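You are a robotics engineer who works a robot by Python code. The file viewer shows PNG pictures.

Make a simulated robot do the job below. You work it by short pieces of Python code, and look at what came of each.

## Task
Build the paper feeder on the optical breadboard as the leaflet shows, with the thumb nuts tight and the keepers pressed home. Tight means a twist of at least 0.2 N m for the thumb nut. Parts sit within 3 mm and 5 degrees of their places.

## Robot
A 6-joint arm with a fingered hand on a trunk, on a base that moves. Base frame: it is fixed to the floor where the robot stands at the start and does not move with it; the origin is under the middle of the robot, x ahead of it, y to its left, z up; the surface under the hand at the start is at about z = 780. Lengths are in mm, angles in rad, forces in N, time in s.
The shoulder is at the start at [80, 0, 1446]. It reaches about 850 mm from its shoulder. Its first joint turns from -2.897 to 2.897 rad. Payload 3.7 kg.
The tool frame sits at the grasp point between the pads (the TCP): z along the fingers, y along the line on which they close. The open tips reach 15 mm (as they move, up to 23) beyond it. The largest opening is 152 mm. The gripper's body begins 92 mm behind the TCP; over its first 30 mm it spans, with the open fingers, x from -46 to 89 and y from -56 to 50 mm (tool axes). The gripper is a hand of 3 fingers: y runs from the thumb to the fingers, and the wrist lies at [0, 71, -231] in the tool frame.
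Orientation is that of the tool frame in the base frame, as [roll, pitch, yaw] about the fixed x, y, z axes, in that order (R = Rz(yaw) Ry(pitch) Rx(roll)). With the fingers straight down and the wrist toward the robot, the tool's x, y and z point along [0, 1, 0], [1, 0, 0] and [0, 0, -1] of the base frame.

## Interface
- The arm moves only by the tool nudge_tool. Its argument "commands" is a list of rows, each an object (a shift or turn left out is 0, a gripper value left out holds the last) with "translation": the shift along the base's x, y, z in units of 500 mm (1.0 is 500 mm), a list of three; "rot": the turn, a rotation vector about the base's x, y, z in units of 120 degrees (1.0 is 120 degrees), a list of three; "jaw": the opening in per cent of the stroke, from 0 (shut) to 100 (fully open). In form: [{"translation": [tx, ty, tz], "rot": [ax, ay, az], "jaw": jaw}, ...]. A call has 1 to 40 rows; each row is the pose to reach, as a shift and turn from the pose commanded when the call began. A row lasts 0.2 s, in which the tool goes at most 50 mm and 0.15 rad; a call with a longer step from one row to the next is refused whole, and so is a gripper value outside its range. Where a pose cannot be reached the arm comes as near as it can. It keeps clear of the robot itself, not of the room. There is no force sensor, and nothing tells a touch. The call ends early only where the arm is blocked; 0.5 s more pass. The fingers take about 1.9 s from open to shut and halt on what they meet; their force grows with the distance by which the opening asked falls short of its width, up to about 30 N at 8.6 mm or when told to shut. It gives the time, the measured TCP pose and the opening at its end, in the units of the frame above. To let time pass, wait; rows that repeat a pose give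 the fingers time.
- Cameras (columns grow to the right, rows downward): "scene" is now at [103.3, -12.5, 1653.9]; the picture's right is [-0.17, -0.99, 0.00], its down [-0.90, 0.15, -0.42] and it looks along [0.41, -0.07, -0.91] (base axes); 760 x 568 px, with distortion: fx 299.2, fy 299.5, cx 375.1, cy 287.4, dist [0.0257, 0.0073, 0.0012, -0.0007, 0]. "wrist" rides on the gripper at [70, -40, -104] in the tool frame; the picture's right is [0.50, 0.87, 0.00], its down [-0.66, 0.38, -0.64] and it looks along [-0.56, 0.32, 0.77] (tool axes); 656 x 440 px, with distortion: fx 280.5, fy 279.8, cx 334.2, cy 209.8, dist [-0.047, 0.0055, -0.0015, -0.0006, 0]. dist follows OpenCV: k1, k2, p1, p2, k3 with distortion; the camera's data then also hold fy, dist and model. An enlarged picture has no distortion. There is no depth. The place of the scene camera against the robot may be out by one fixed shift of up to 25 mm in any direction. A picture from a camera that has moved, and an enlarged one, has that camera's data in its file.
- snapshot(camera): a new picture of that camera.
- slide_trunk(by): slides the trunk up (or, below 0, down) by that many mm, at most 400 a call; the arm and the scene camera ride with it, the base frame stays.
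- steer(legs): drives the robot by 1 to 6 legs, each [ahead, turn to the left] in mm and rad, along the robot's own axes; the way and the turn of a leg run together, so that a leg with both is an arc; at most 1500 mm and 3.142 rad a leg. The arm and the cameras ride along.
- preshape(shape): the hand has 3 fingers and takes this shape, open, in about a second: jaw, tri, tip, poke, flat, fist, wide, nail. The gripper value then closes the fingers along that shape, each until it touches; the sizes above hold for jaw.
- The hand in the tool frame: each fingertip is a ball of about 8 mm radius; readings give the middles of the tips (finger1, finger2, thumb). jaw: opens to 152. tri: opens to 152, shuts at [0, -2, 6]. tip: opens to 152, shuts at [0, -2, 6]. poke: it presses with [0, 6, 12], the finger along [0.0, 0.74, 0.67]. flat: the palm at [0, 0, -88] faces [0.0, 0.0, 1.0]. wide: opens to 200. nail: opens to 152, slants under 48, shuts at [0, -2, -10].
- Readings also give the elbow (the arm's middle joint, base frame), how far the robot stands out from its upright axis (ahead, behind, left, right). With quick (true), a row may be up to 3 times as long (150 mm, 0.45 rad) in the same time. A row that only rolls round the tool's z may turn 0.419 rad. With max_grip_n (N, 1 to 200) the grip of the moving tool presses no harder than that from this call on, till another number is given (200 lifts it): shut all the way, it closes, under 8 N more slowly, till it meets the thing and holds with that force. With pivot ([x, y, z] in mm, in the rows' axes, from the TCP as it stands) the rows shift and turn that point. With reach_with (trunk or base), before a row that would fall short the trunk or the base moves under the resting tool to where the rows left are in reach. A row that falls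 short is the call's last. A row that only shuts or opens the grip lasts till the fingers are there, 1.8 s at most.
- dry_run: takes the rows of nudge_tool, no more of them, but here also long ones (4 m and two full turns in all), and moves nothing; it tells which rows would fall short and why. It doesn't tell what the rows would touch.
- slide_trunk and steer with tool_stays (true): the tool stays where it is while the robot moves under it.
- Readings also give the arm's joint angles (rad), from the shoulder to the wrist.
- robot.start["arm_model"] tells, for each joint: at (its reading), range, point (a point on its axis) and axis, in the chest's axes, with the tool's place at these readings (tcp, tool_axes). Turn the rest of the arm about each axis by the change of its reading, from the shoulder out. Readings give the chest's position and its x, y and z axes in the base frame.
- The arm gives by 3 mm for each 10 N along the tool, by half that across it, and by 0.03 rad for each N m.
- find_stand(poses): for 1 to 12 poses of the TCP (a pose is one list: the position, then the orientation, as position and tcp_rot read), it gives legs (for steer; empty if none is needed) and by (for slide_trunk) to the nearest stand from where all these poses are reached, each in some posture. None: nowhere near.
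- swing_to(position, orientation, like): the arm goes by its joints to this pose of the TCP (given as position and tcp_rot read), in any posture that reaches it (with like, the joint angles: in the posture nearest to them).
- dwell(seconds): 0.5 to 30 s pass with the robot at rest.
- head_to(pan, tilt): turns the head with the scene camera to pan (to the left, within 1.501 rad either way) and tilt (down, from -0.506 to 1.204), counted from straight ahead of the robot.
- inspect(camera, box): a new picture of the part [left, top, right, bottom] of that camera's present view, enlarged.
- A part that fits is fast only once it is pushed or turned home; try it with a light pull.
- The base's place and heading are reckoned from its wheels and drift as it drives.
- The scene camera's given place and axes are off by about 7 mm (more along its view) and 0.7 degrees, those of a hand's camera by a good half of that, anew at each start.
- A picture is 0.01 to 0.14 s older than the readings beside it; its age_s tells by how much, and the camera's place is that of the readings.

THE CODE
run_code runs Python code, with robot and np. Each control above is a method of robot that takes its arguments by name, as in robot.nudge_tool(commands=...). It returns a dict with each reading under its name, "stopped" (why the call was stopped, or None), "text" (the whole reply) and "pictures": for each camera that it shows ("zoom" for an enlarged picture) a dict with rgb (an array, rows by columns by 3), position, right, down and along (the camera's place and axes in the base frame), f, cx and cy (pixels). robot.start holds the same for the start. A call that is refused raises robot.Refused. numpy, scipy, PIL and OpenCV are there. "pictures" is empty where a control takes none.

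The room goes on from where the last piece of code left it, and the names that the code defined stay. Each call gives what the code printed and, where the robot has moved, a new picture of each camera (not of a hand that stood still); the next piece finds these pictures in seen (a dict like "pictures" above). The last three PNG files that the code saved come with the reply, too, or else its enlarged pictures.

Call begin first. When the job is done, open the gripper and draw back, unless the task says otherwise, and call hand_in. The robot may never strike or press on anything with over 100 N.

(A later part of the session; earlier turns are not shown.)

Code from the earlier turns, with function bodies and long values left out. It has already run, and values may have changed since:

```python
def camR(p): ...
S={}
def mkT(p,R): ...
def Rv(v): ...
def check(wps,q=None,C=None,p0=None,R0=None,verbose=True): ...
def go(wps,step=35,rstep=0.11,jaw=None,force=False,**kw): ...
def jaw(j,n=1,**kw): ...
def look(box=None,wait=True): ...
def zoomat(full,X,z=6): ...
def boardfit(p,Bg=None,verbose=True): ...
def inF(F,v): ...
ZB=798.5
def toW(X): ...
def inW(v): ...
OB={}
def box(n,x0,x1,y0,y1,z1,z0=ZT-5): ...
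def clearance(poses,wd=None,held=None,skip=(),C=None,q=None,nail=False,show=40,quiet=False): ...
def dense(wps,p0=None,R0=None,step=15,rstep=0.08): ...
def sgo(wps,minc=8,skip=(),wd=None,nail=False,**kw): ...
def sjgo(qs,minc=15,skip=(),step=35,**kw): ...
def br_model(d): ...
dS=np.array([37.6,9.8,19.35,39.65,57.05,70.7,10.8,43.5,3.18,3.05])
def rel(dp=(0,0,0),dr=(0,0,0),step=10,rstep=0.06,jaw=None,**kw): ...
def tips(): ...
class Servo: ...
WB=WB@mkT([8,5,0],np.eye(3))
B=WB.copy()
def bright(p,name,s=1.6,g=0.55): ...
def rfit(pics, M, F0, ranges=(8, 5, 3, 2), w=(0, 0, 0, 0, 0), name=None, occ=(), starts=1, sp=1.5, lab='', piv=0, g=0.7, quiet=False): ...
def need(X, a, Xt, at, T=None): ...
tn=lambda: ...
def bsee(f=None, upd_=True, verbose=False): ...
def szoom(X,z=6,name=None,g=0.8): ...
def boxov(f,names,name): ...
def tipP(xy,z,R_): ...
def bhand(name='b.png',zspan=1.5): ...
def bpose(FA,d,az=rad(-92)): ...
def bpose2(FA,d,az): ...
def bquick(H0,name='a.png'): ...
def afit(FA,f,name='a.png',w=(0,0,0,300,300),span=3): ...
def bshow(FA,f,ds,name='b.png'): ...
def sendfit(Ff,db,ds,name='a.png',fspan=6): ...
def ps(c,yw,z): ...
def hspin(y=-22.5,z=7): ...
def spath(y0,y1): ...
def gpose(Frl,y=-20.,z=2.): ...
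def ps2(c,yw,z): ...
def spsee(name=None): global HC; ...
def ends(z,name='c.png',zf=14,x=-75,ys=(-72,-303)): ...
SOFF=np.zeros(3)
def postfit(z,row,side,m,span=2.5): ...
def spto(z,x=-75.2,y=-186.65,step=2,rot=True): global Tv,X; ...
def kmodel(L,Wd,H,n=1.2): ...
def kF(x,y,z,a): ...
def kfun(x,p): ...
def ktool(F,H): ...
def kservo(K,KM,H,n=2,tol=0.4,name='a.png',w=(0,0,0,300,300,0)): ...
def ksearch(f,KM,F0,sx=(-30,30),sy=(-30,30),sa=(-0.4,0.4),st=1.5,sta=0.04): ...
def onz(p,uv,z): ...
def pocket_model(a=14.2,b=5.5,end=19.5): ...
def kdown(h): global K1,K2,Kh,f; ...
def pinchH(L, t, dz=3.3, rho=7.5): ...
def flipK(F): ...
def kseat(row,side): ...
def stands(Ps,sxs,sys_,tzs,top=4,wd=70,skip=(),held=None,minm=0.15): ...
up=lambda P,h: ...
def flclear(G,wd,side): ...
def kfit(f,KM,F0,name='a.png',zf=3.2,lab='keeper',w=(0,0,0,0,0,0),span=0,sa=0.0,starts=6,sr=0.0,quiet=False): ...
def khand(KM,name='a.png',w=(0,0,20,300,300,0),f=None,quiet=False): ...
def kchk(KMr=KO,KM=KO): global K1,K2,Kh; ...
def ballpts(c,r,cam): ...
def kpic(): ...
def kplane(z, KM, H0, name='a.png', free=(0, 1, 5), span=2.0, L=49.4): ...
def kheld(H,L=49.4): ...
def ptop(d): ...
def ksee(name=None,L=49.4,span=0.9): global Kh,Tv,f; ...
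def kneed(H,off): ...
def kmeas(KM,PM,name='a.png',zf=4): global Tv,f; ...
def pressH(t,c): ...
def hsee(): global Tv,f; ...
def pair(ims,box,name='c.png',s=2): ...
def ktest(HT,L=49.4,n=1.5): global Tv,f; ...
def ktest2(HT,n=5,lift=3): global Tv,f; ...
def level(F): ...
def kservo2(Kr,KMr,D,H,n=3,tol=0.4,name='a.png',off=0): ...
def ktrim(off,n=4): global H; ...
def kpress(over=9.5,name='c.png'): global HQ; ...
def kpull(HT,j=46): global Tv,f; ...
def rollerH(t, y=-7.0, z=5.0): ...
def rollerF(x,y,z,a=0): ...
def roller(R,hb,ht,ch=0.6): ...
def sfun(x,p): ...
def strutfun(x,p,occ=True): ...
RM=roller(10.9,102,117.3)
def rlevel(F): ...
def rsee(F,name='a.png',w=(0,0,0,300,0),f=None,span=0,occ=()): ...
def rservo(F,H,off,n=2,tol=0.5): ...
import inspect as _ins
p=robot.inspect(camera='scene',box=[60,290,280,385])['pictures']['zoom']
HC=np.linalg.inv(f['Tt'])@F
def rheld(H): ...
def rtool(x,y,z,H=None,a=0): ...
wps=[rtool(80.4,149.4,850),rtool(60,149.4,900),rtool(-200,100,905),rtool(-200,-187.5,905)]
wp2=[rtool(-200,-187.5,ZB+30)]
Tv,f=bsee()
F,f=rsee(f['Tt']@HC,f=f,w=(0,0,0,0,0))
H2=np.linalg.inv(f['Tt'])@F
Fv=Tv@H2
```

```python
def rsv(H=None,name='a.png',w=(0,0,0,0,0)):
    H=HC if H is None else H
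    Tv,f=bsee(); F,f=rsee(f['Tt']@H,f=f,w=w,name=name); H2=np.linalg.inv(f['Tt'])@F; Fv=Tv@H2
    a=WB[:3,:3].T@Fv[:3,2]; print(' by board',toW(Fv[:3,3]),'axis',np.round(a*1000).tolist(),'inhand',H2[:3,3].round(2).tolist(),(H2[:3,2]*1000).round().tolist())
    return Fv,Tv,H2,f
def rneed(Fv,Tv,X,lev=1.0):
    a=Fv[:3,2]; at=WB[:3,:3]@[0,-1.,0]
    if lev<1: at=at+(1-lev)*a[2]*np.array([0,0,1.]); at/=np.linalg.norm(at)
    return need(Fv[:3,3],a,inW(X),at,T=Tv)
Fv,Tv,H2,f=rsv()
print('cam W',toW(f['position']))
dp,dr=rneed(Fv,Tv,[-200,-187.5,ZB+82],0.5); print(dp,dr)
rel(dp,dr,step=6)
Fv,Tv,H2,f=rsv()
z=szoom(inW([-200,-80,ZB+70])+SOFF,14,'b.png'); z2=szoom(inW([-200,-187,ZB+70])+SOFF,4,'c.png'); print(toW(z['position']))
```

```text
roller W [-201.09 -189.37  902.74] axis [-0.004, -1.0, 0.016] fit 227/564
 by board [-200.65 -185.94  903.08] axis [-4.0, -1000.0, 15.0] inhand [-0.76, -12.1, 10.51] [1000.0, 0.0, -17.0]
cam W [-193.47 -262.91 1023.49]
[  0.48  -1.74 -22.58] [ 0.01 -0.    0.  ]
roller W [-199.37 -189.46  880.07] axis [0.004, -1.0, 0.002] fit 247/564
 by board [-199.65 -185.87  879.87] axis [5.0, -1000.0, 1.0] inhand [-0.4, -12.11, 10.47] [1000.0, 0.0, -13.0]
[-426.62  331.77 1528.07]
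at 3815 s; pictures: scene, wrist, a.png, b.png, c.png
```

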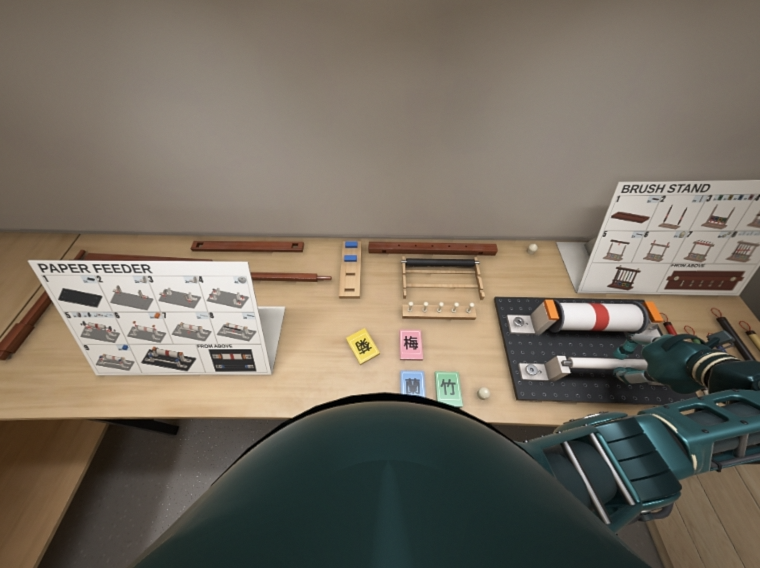

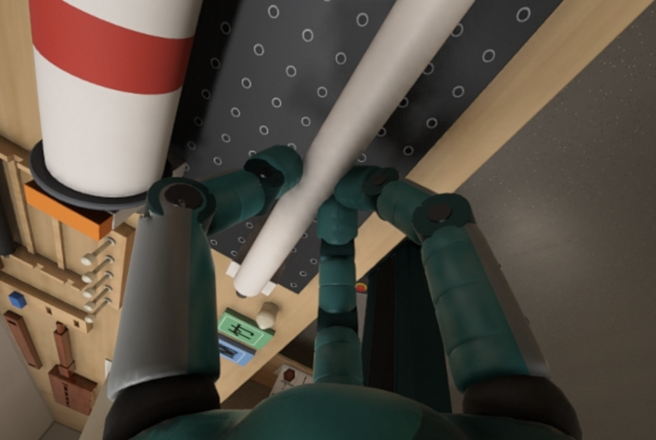

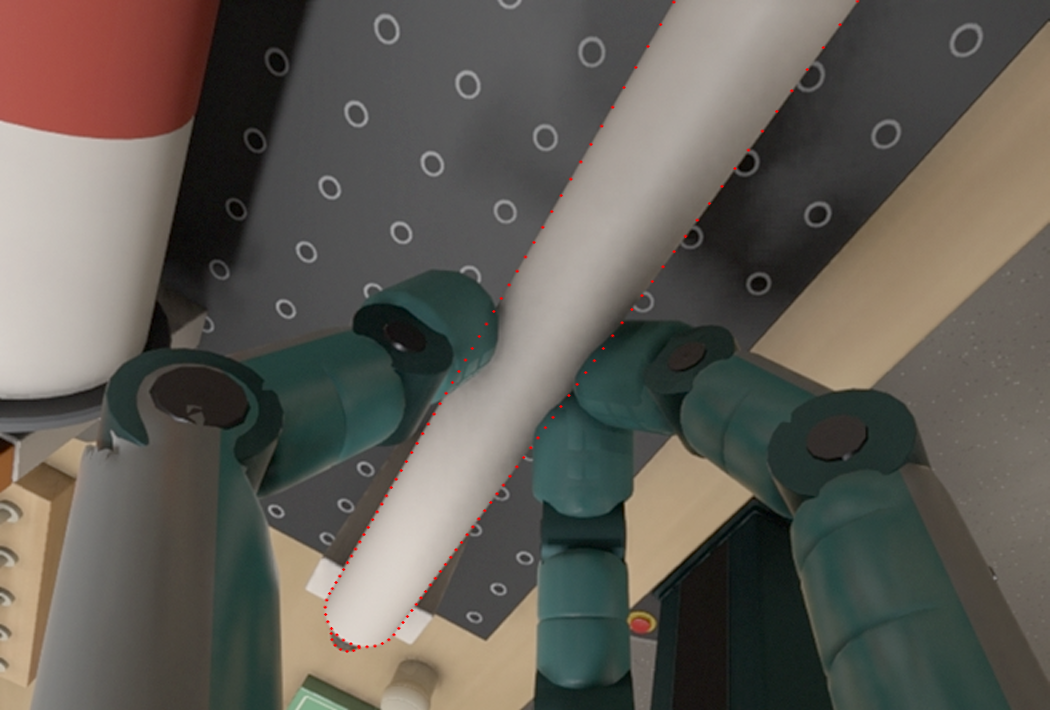

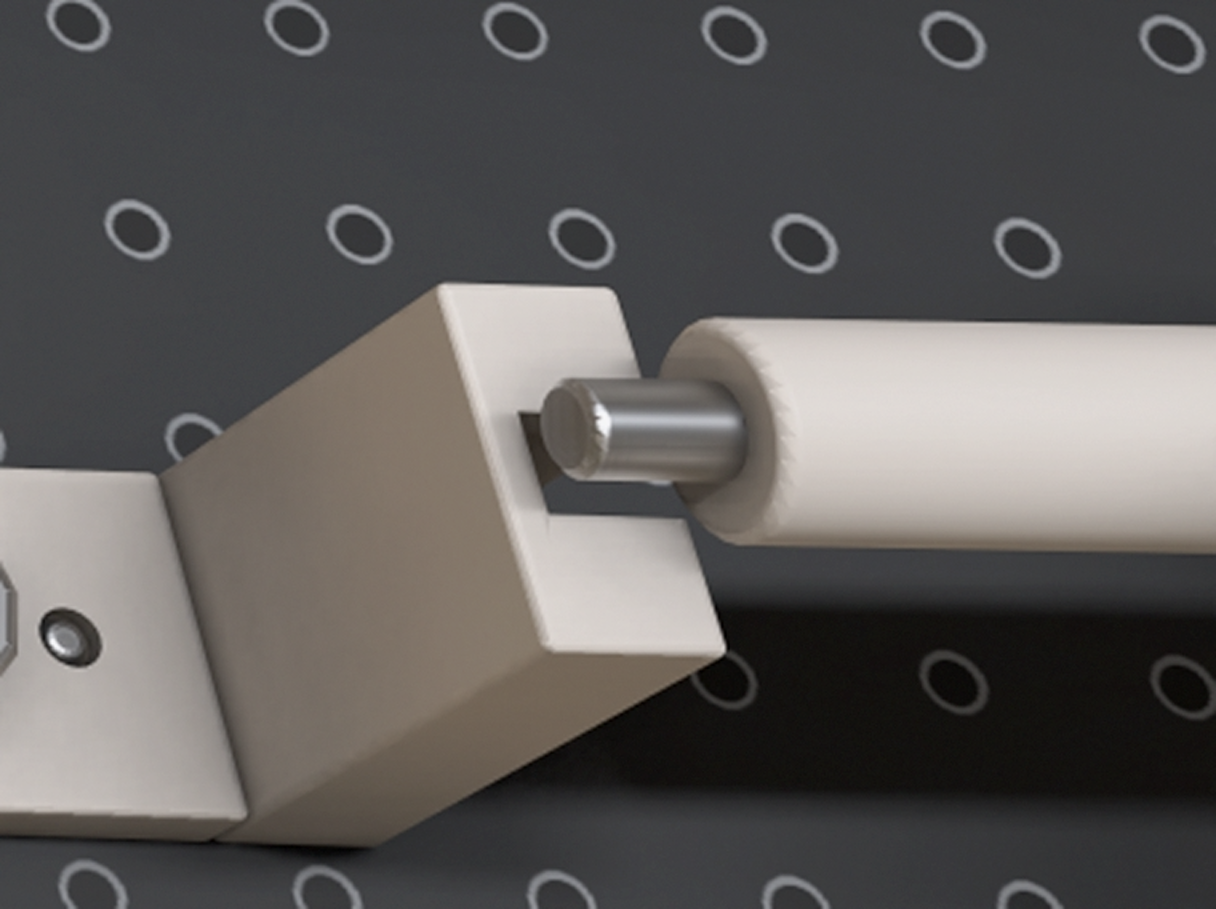

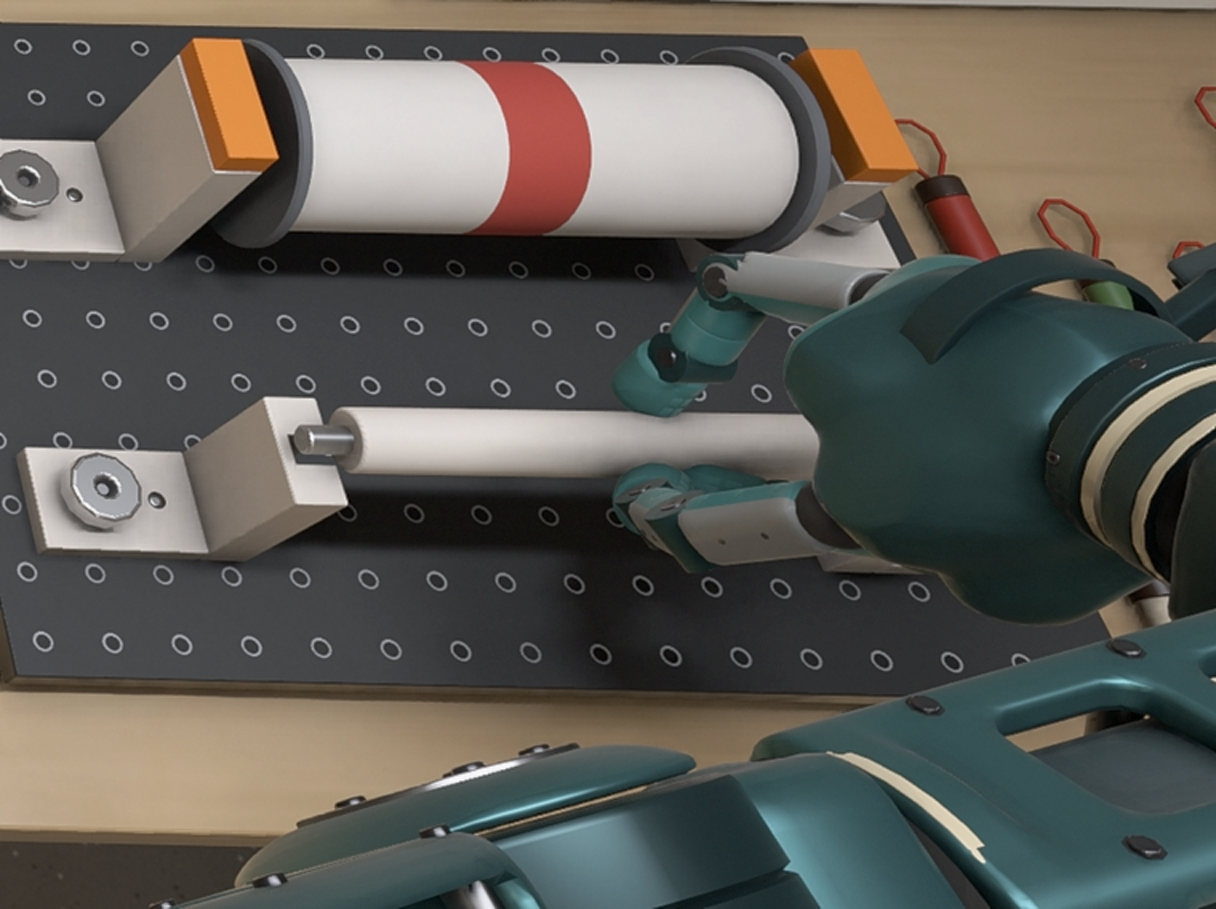

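```python
def regp(p,Bw):
    p=dict(p); T=B@np.linalg.inv(Bw)@mkT(p['position'],camR(p)); p['position']=T[:3,3].copy(); p['right'],p['down'],p['along']=T[:3,0].copy(),T[:3,1].copy(),T[:3,2].copy(); return p
print(toW(B[:3,3]), dS)
def rboth(F0,name='b.png',zc=None,M=None,w=(0,0,0,0,0),post=True):
    M=RM if M is None else M
    f=look(); Bw=boardfit(f,verbose=False); Fk=Bw@np.linalg.inv(B)@F0
    zs=[zoomat(f,inF(Fk,[0,0,-95]),5),zoomat(f,inF(Fk,[0,0,0]),1.6),f]; zs=[regp(z,Bw) for z in zs]
    s1=szoom(inW([-200,-150,ZB+30]),4.5); Bs=boardfit(s1,verbose=False); s1=regp(s1,Bs)
    s2=regp(szoom(Bs@np.linalg.inv(B)@np.r_[inF(F0,[0,0,-100]),1][:] if False else inF(Bs@np.linalg.inv(B)@F0,[0,0,-100]),12),Bs)
    F=rfit([zs[0],zs[1],s1,s2],M,F0,ranges=(8,5,3,2),w=w,name=name,lab='both',starts=3,sp=0.8)
    print('  left end',toW(inF(F,[0,0,-117.3])),'right end',toW(inF(F,[0,0,117.3])))
    if post: P=postfit(s2,-200,'L',br_model(dS))
    return F,zs,s1,s2,Bw
DS=np.eye(4)
Fv,zs,s1,s2,Bw=rboth(Fv)
```

```text
[  0.    0.  798.5] [37.6   9.8  19.35 39.65 57.05 70.7  10.8  43.5   3.18  3.05]
both W [-199.7  -184.43  879.48] axis [0.005, -1.0, 0.004] fit 319/832
  left end [-200.29  -67.13  878.98] right end [-199.12 -301.73  879.98]
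post L [-0.5  0.1]
at 3815 s; pictures: scene, wrist, b.png
```

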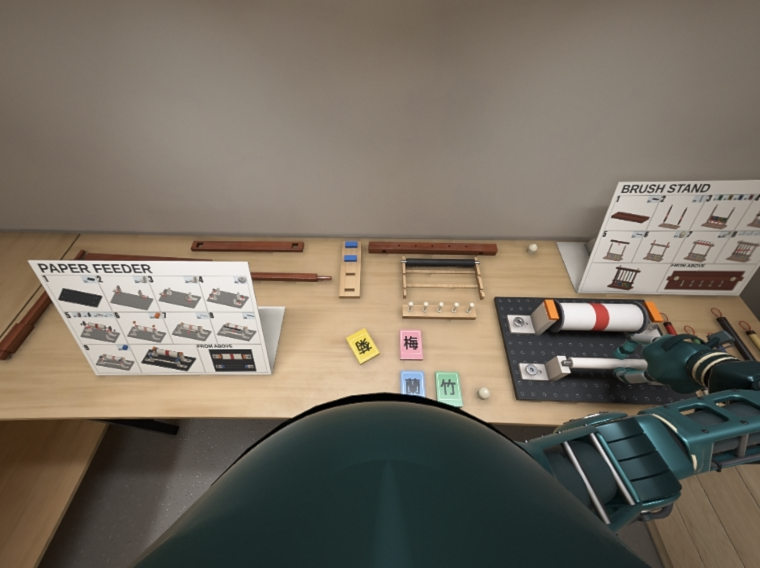

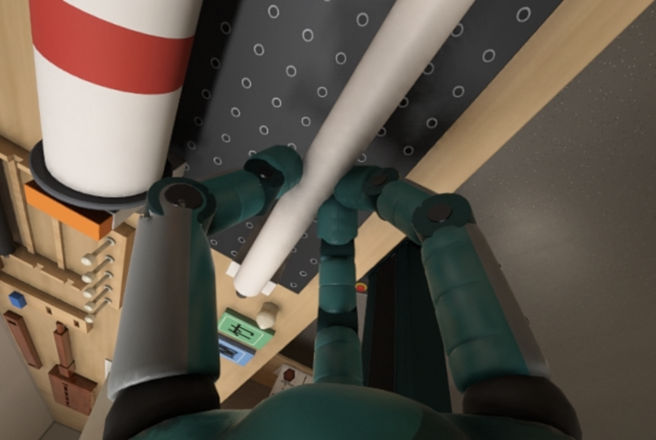

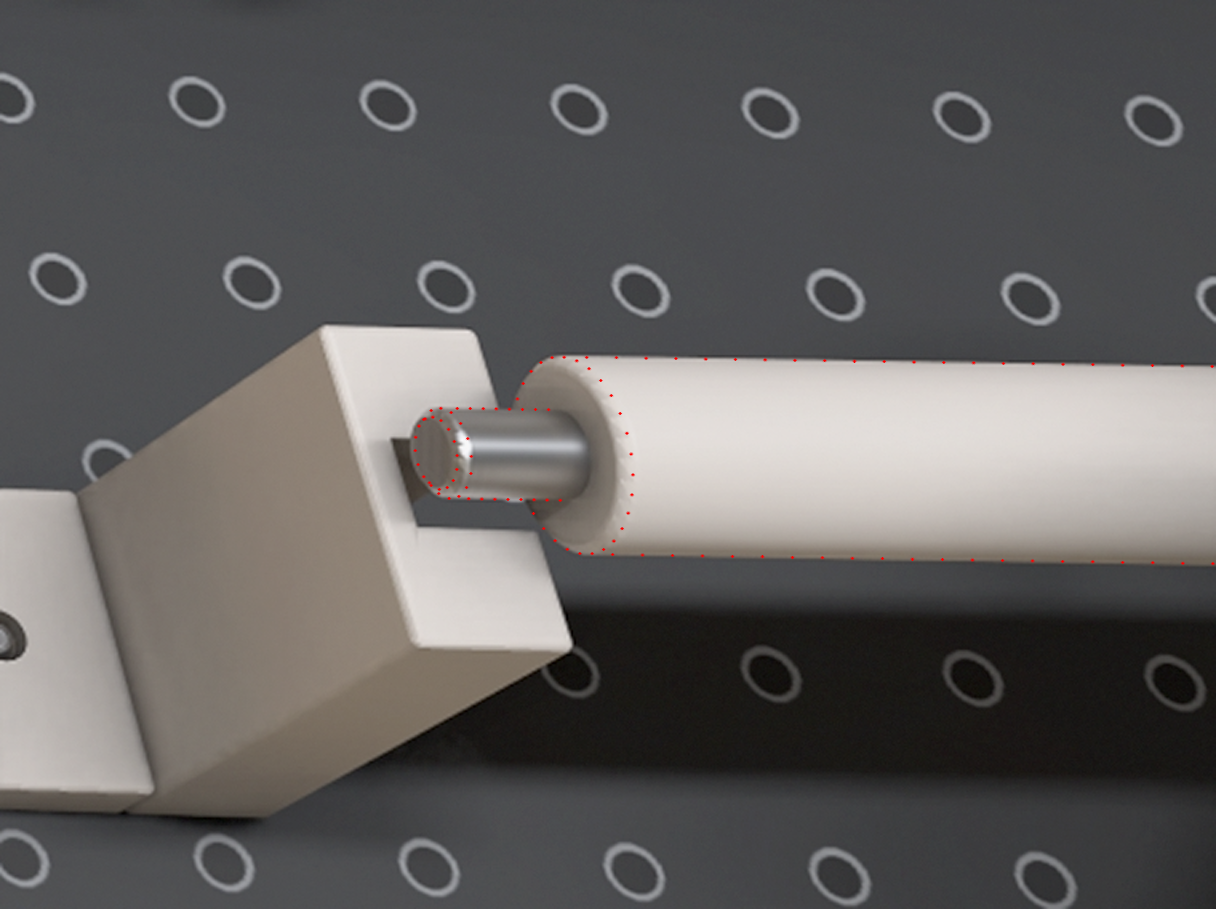

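```python
def rtrim(X,n=4,F0=None,tolx=0.35,toly=0.6,tola=0.003,**kw):
    global Fv,Tv
    sv=Servo()
    for i in range(n):
        Tv=B@np.linalg.inv(Bw_[0])@S['Tt']
        dp,dr=rneed(Fv,Tv,X); e=WB[:3,:3].T@(inW(X)-Fv[:3,3]); er=WB[:3,:3].T@dr; print('   err',e.round(2),(er*1000).round())
        if abs(e[0])<tolx and abs(e[1])<toly and abs(e[2])<1.5 and abs(er[2])<tola and abs(er[0])<0.01: break
        sv.see(dp,dr); sv.move(step=3)
        F1=mkT(Fv[:3,3]+dp,Rv(dr)@Fv[:3,:3]); F1[:3,3]=inW(X)
        Fv,_,_,_,Bw_[0]=rboth(F1,post=False,**kw)
Bw_=[Bw]
rtrim([-200.2,-187.5,ZB+80])
```

```text
err [-0.5  -3.07 -0.98] [ 4. -0. -5.]
both W [-200.13 -187.22  878.81] axis [-0.004, -1.0, 0.008] fit 318/832
  left end [-199.65  -69.92  877.91] right end [-200.62 -304.51  879.7 ]
   err [-0.07 -0.28 -0.31] [ 8. -0.  4.]
both W [-200.   -187.21  878.85] axis [-0.004, -1.0, -0.001] fit 314/832
  left end [-199.5   -69.91  879.02] right end [-200.5  -304.51  878.67]
   err [-0.2  -0.29 -0.35] [-1.  0.  4.]
both W [-200.   -187.21  878.78] axis [-0.004, -1.0, -0.002] fit 314/832
  left end [-199.51  -69.91  878.98] right end [-200.5  -304.51  878.58]
   err [-0.2  -0.29 -0.28] [-2. -0.  4.]
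both W [-200.81 -187.6   877.86] axis [-0.004, -1.0, -0.002] fit 322/832
  left end [-200.33  -70.3   878.11] right end [-201.28 -304.9   877.6 ]
at 3819 s; pictures: scene, wrist, b.png
```

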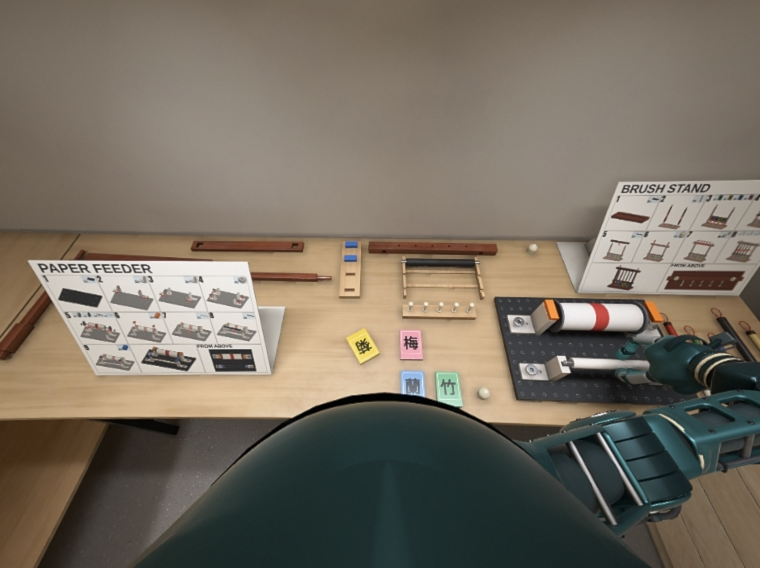

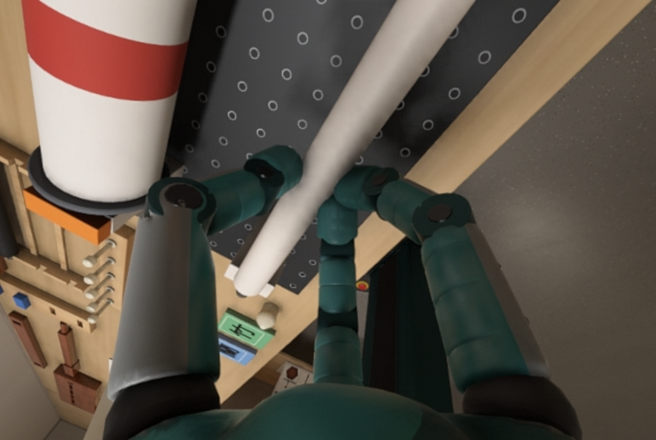

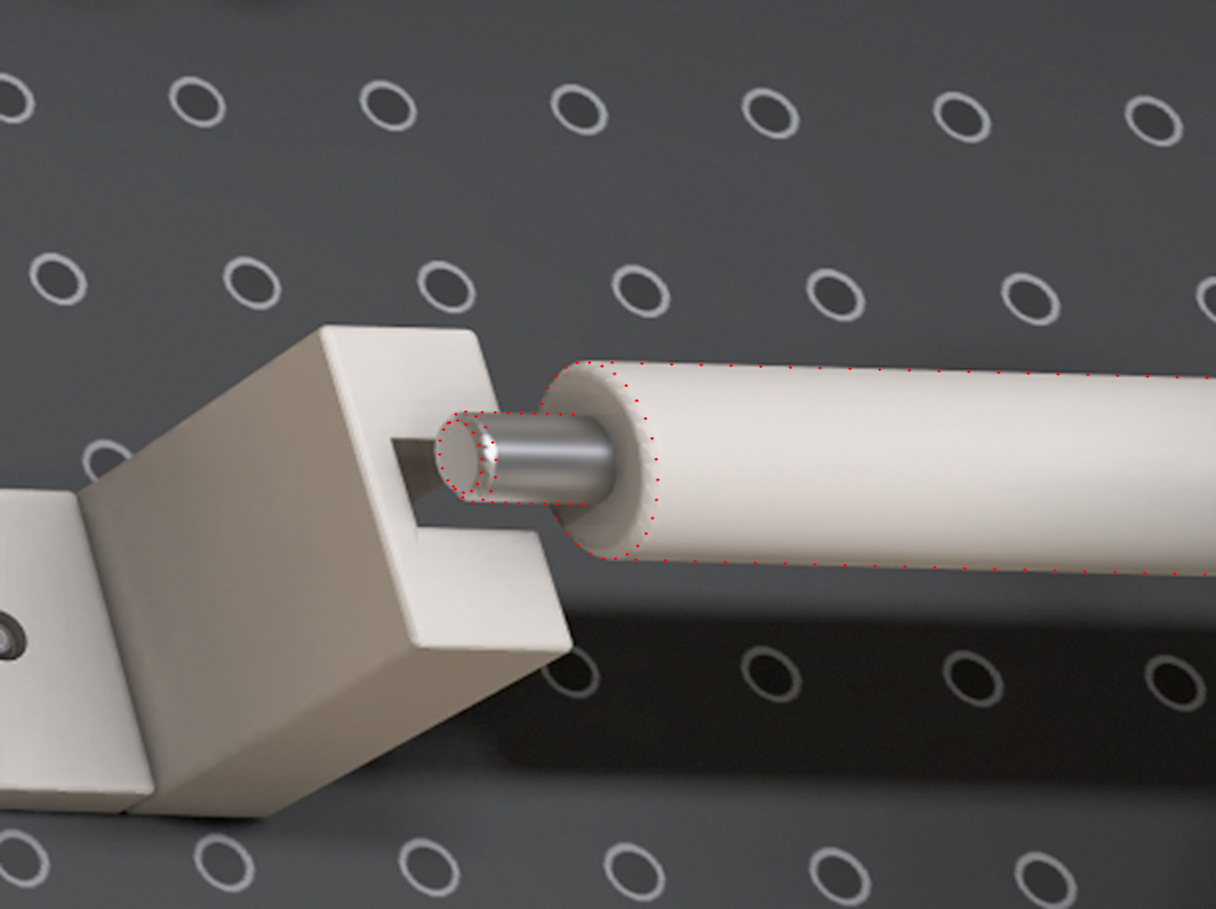

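```python
def rdown(dz,X0=(-200.2,-187.5),corr=True,**kw):
    global Fv
    e=inW([X0[0],X0[1],0])-Fv[:3,3]; e[2]=0
    dp=(e if corr else 0*e)+np.array([0,0,-dz]); rel(dp,step=2.5)
    F1=Fv.copy(); F1[:3,3]+=dp
    Fv,zs,s1,s2,Bw_[0]=rboth(F1,post=False,**kw); Tv=B@np.linalg.inv(Bw_[0])@S['Tt']; H2=np.linalg.inv(Tv)@Fv
    print('  inhand',H2[:3,3].round(2).tolist(),(H2[:3,2]*1000).round().tolist(),'h',toW(Fv[:3,3])[2]-ZB); tips()
Tv=B@np.linalg.inv(Bw_[0])@S['Tt']; H2=np.linalg.inv(Tv)@Fv; print('  inhand',H2[:3,3].round(2).tolist(),(H2[:3,2]*1000).round().tolist())
rdown(9)
```

```text
inhand [-1.87, -11.98, 10.92] [1000.0, 0.0, -19.0]
both W [-199.9  -186.92  869.43] axis [0.005, -1.0, -0.009] fit 302/834
  left end [-200.49  -69.62  870.43] right end [-199.31 -304.21  868.43]
  inhand [-1.97, -12.01, 10.72] [1000.0, -7.0, -12.0] h 70.93196291932043
16.5 [[5.7, 3.7, 6.8], [-5.9, 2.8, 5.0], [-0.7, -28.7, 6.7]]
at 3821 s; pictures: scene, wrist, b.png
```

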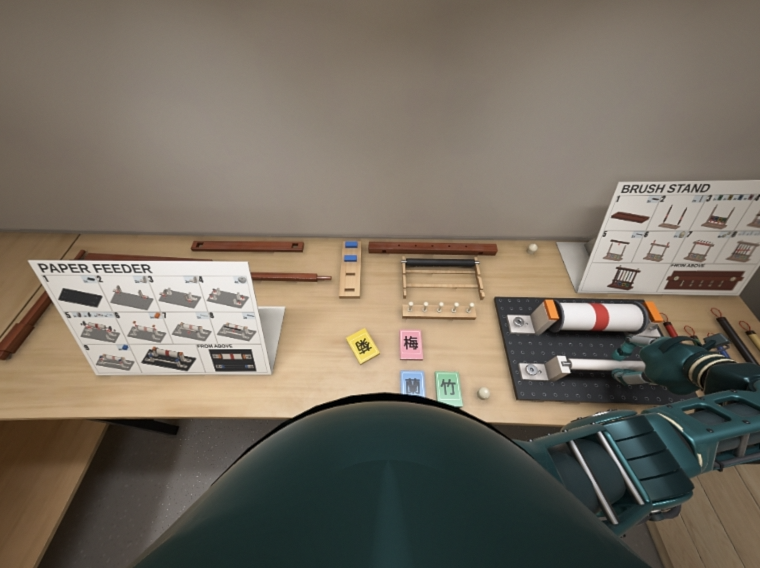

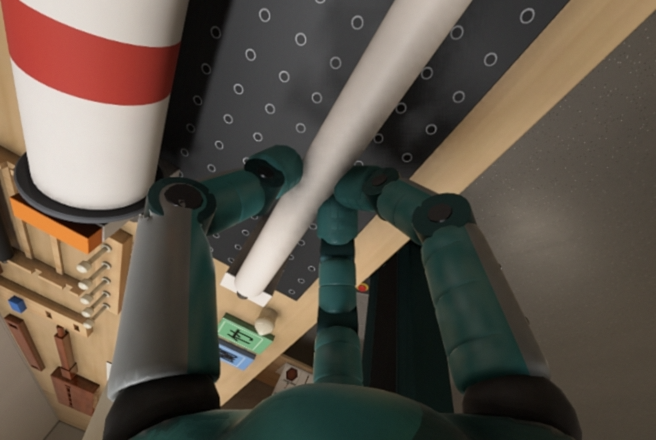

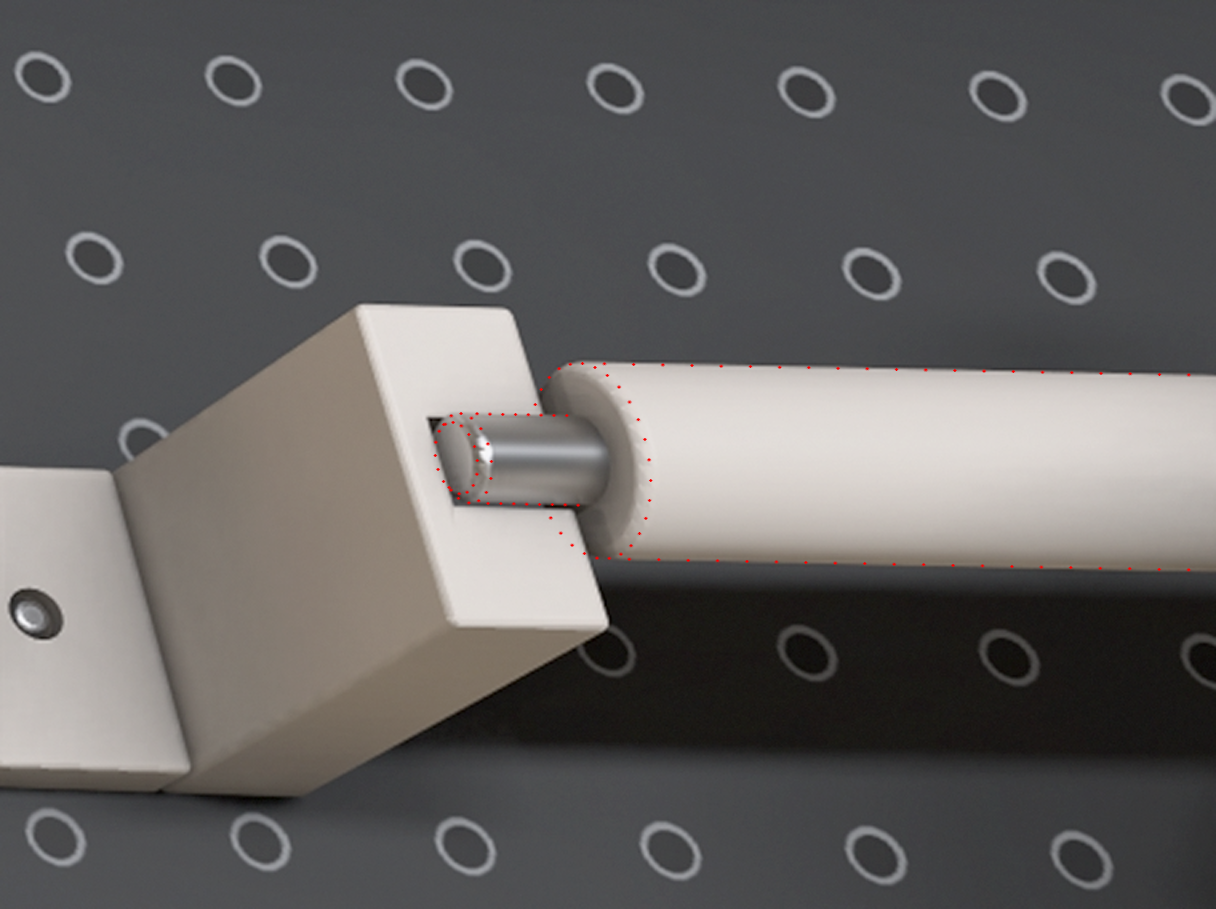

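```python
rdown(9,X0=(-200.1,-187.4)); 
h=toW(Fv[:3,3])[2]-ZB
if h<63.5: rdown(9,X0=(-200.1,-187.4))
```

```text
both W [-199.84 -186.93  861.15] axis [0.005, -1.0, -0.013] fit 280/834
  left end [-200.48  -69.64  862.63] right end [-199.2  -304.22  859.66]
  inhand [-2.48, -11.92, 11.03] [1000.0, -6.0, -7.0] h 62.646420824941174
16.5 [[5.7, 3.7, 6.8], [-5.9, 2.8, 5.0], [-0.7, -28.7, 6.7]]
both W [-199.79 -188.37  851.98] axis [0.006, -1.0, -0.017] fit 263/826
  left end [-200.48  -71.09  854.02] right end [-199.1  -305.65  849.94]
  inhand [-1.75, -11.94, 11.09] [1000.0, -6.0, -3.0] h 53.480868471743406
16.5 [[5.7, 3.7, 6.8], [-5.9, 2.8, 5.0], [-0.7, -28.7, 6.7]]
at 3826 s; pictures: scene, wrist, b.png
```

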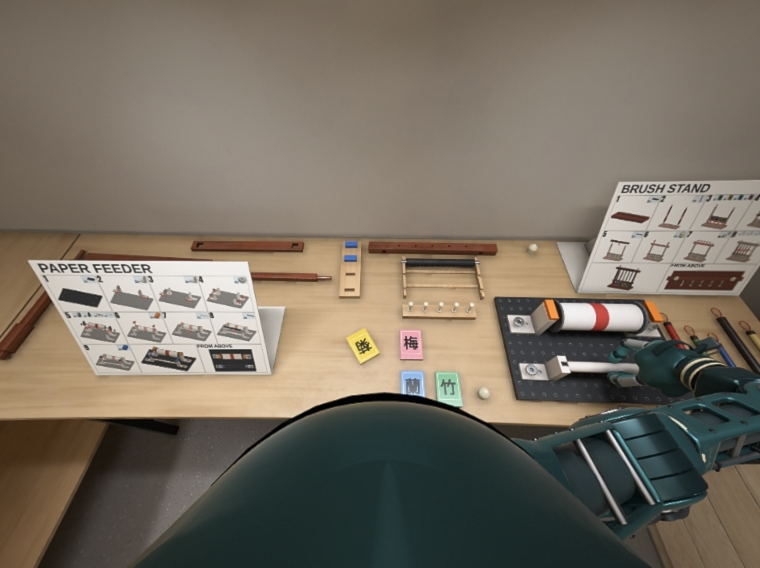

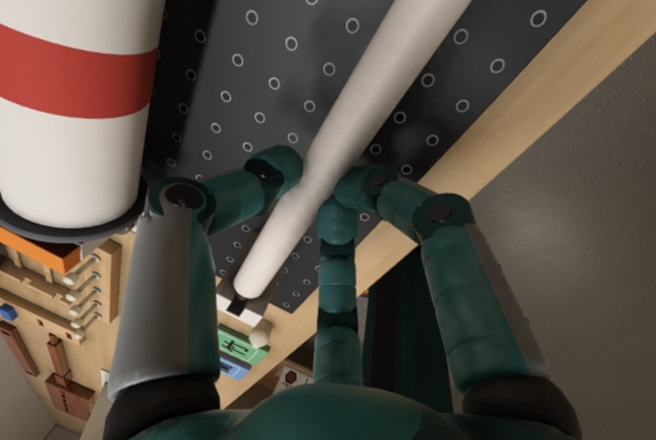

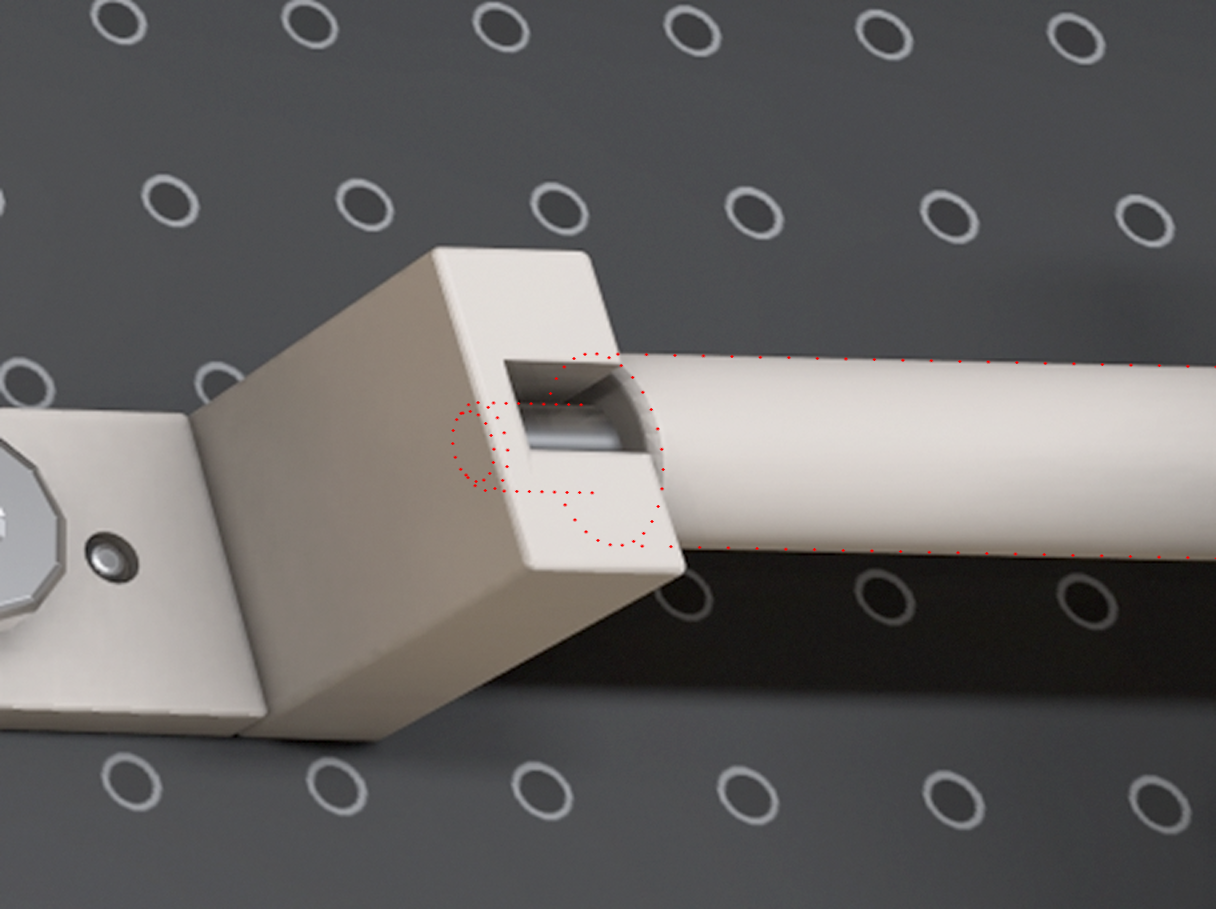

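```python
def rdown(dz,X0=(-200.1,-187.4),corr=True,lev=1.0,**kw):
    global Fv
    Tv=B@np.linalg.inv(Bw_[0])@S['Tt']; X=toW(Fv[:3,3]); X=[X0[0],X0[1],X[2]-dz] if corr else [X[0],X[1],X[2]-dz]
    dp,dr=rneed(Fv,Tv,X)
    if not lev: dp=inW(X)-Fv[:3,3]; dr=dr*0
    rel(dp,dr,step=2.5)
    F1=mkT(inW(X),Rv(dr)@Fv[:3,:3])
    Fv,zs,s1,s2,Bw_[0]=rboth(F1,post=False,**kw); Tv=B@np.linalg.inv(Bw_[0])@S['Tt']; H2=np.linalg.inv(Tv)@Fv
    print('  inhand',H2[:3,3].round(2).tolist(),(H2[:3,2]*1000).round().tolist(),'h',toW(Fv[:3,3])[2]-ZB); tips()
rdown(6)
h=toW(Fv[:3,3])[2]-ZB
if h<48.7: rdown(6)
```

```text
both W [-199.89 -186.79  845.57] axis [0.006, -1.0, 0.003] fit 253/832
  left end [-200.53  -69.49  845.2 ] right end [-199.24 -304.09  845.93]
  inhand [-1.72, -12.0, 10.87] [1000.0, -6.0, -9.0] h 47.06583615827026
16.5 [[6.4, 3.5, 6.2], [-5.9, 2.8, 5.0], [-0.7, -28.7, 6.7]]
both W [-199.9  -186.32  839.05] axis [0.005, -1.0, -0.013] fit 248/830
  left end [-200.52  -69.03  840.58] right end [-199.28 -303.61  837.52]
  inhand [-1.7, -12.03, 10.86] [1000.0, -11.0, 8.0] h 40.54880547807966
16.5 [[6.4, 3.5, 6.2], [-5.9, 2.8, 5.0], [-0.7, -28.7, 6.7]]
at 3829 s; pictures: scene, wrist, b.png
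```

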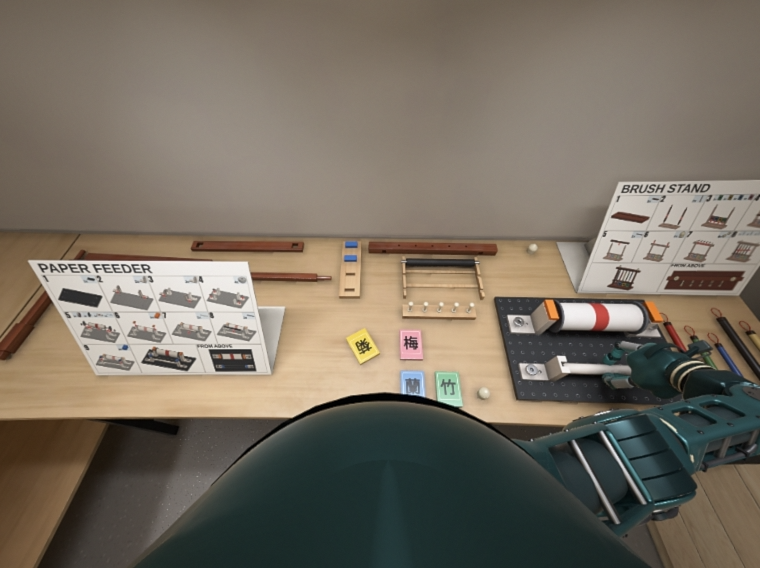

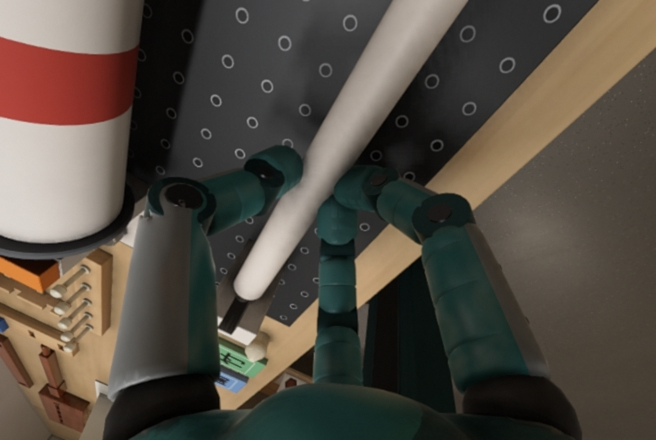

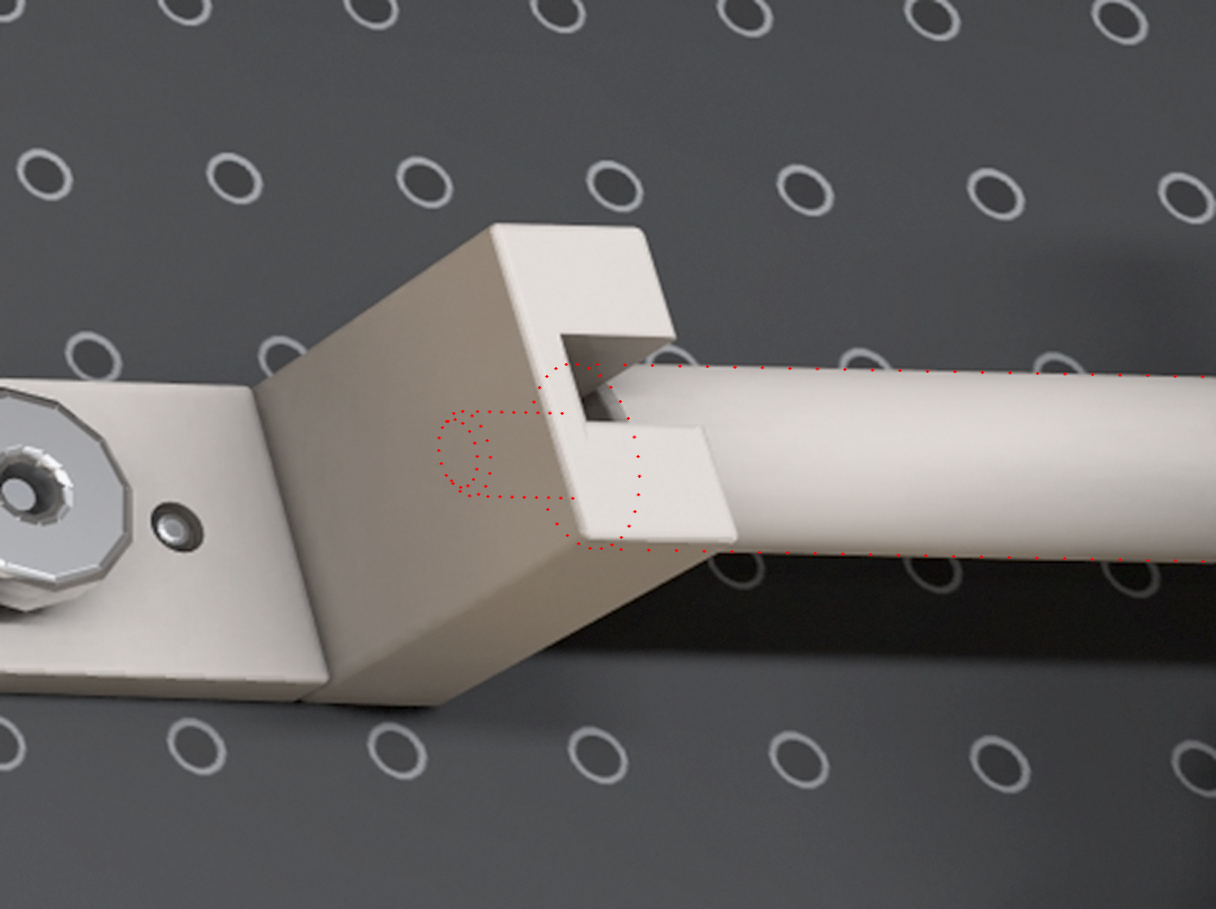

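```python
def rneed(Fv,Tv,X,lev=1.0,yaw=0.005):
    a=Fv[:3,2]; at=WB[:3,:3]@[yaw,-1.,0]
    if lev<1: at=at+(1-lev)*a[2]*np.array([0,0,1.])
    at/=np.linalg.norm(at)
    return need(Fv[:3,3],a,inW(X),at,T=Tv)
h0=toW(Fv[:3,3])[2]-ZB
for i in range(4):
    rdown(3,X0=(-199.9,-187.3),lev=(i==0)); h=toW(Fv[:3,3])[2]-ZB
    if h0-h<1.5: break
    h0=h
```

```text
both W [-199.9 -187.3  836.7] axis [0.005, -1.0, 0.0] fit 244/834
  left end [-200.5   -70.    836.67] right end [-199.3  -304.6   836.73]
  inhand [-1.47, -12.01, 10.97] [1000.0, -10.0, 8.0] h 38.19731419689549
16.5 [[6.4, 3.5, 6.2], [-5.9, 2.8, 5.0], [-0.7, -28.7, 6.7]]
both W [-200.51 -187.65  833.87] axis [0.005, -1.0, -0.0] fit 240/834
  left end [-201.09  -70.36  833.89] right end [-199.93 -304.95  833.85]
  inhand [-1.3, -12.12, 10.94] [1000.0, -9.0, 9.0] h 35.36584739377486
16.5 [[6.4, 3.5, 6.2], [-5.9, 2.8, 5.0], [-0.7, -28.7, 6.7]]
both W [-200.47 -187.8   833.91] axis [0.005, -1.0, 0.0] fit 243/834
  left end [-201.05  -70.5   833.88] right end [-199.9  -305.1   833.94]
  inhand [-1.42, -12.1, 10.39] [1000.0, -8.0, 9.0] h 35.40610090524592
16.4 [[6.4, 3.5, 6.2], [-5.9, 2.8, 5.0], [-0.7, -28.7, 6.7]]
at 3834 s; pictures: scene, wrist, b.png
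```

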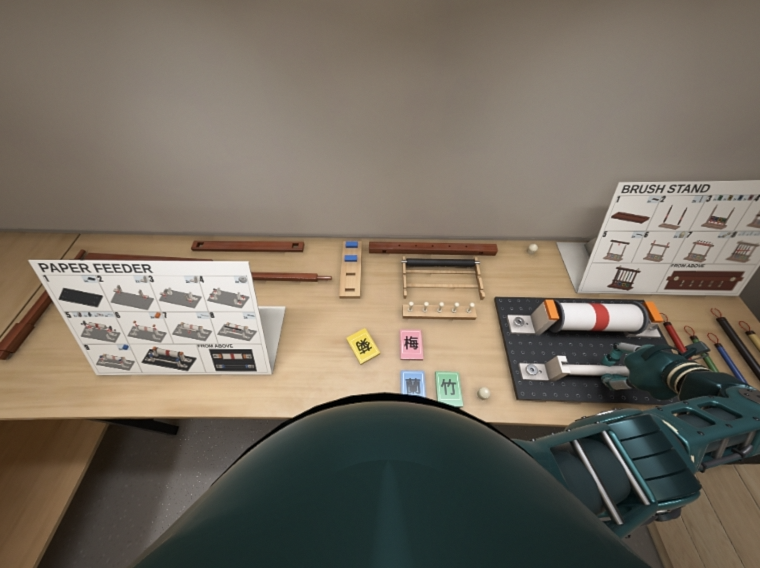

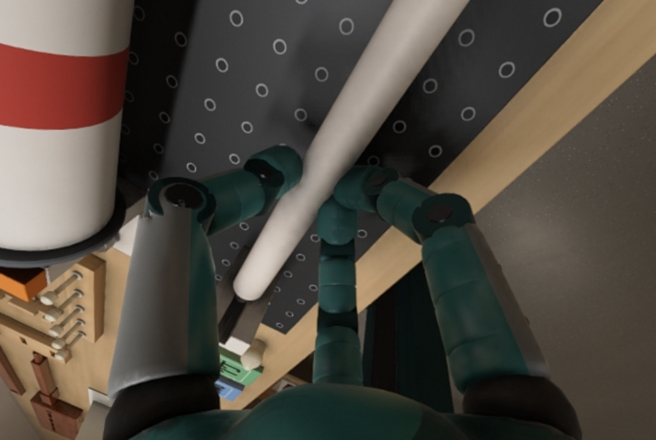

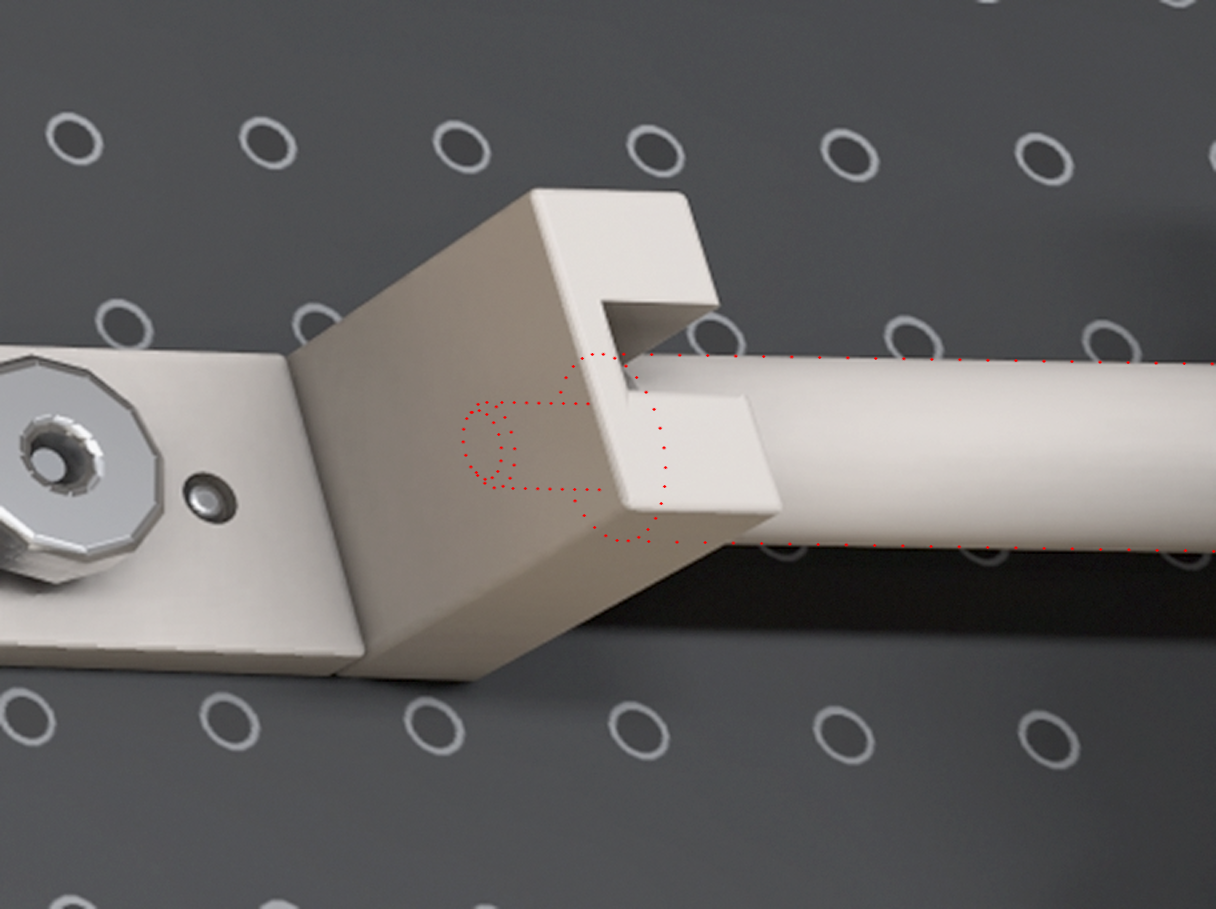

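```python
Fw=Fv.copy()
rel([0,0,2.0],step=2)
jaw(42,2); tips(); S['held']=None
rel([0,0,45],step=8)
Fw,zs,s1,s2,Bw=rboth(Fw,post=False)
OB['white']=('b',np.linalg.inv(WB)@Fw,np.array([10,10,104.]))
bright(s1,'c.png')
```

```text
64.1 [[34.6, 20.1, 6.0], [-35.4, 20.8, 6.6], [0.4, -40.6, 6.4]]
both W [-200.54 -187.93  834.  ] axis [0.005, -1.0, -0.002] fit 315/854
  left end [-201.16  -70.64  834.27] right end [-199.92 -305.23  833.74]
at 3839 s; pictures: scene, wrist, b.png, c.png
```

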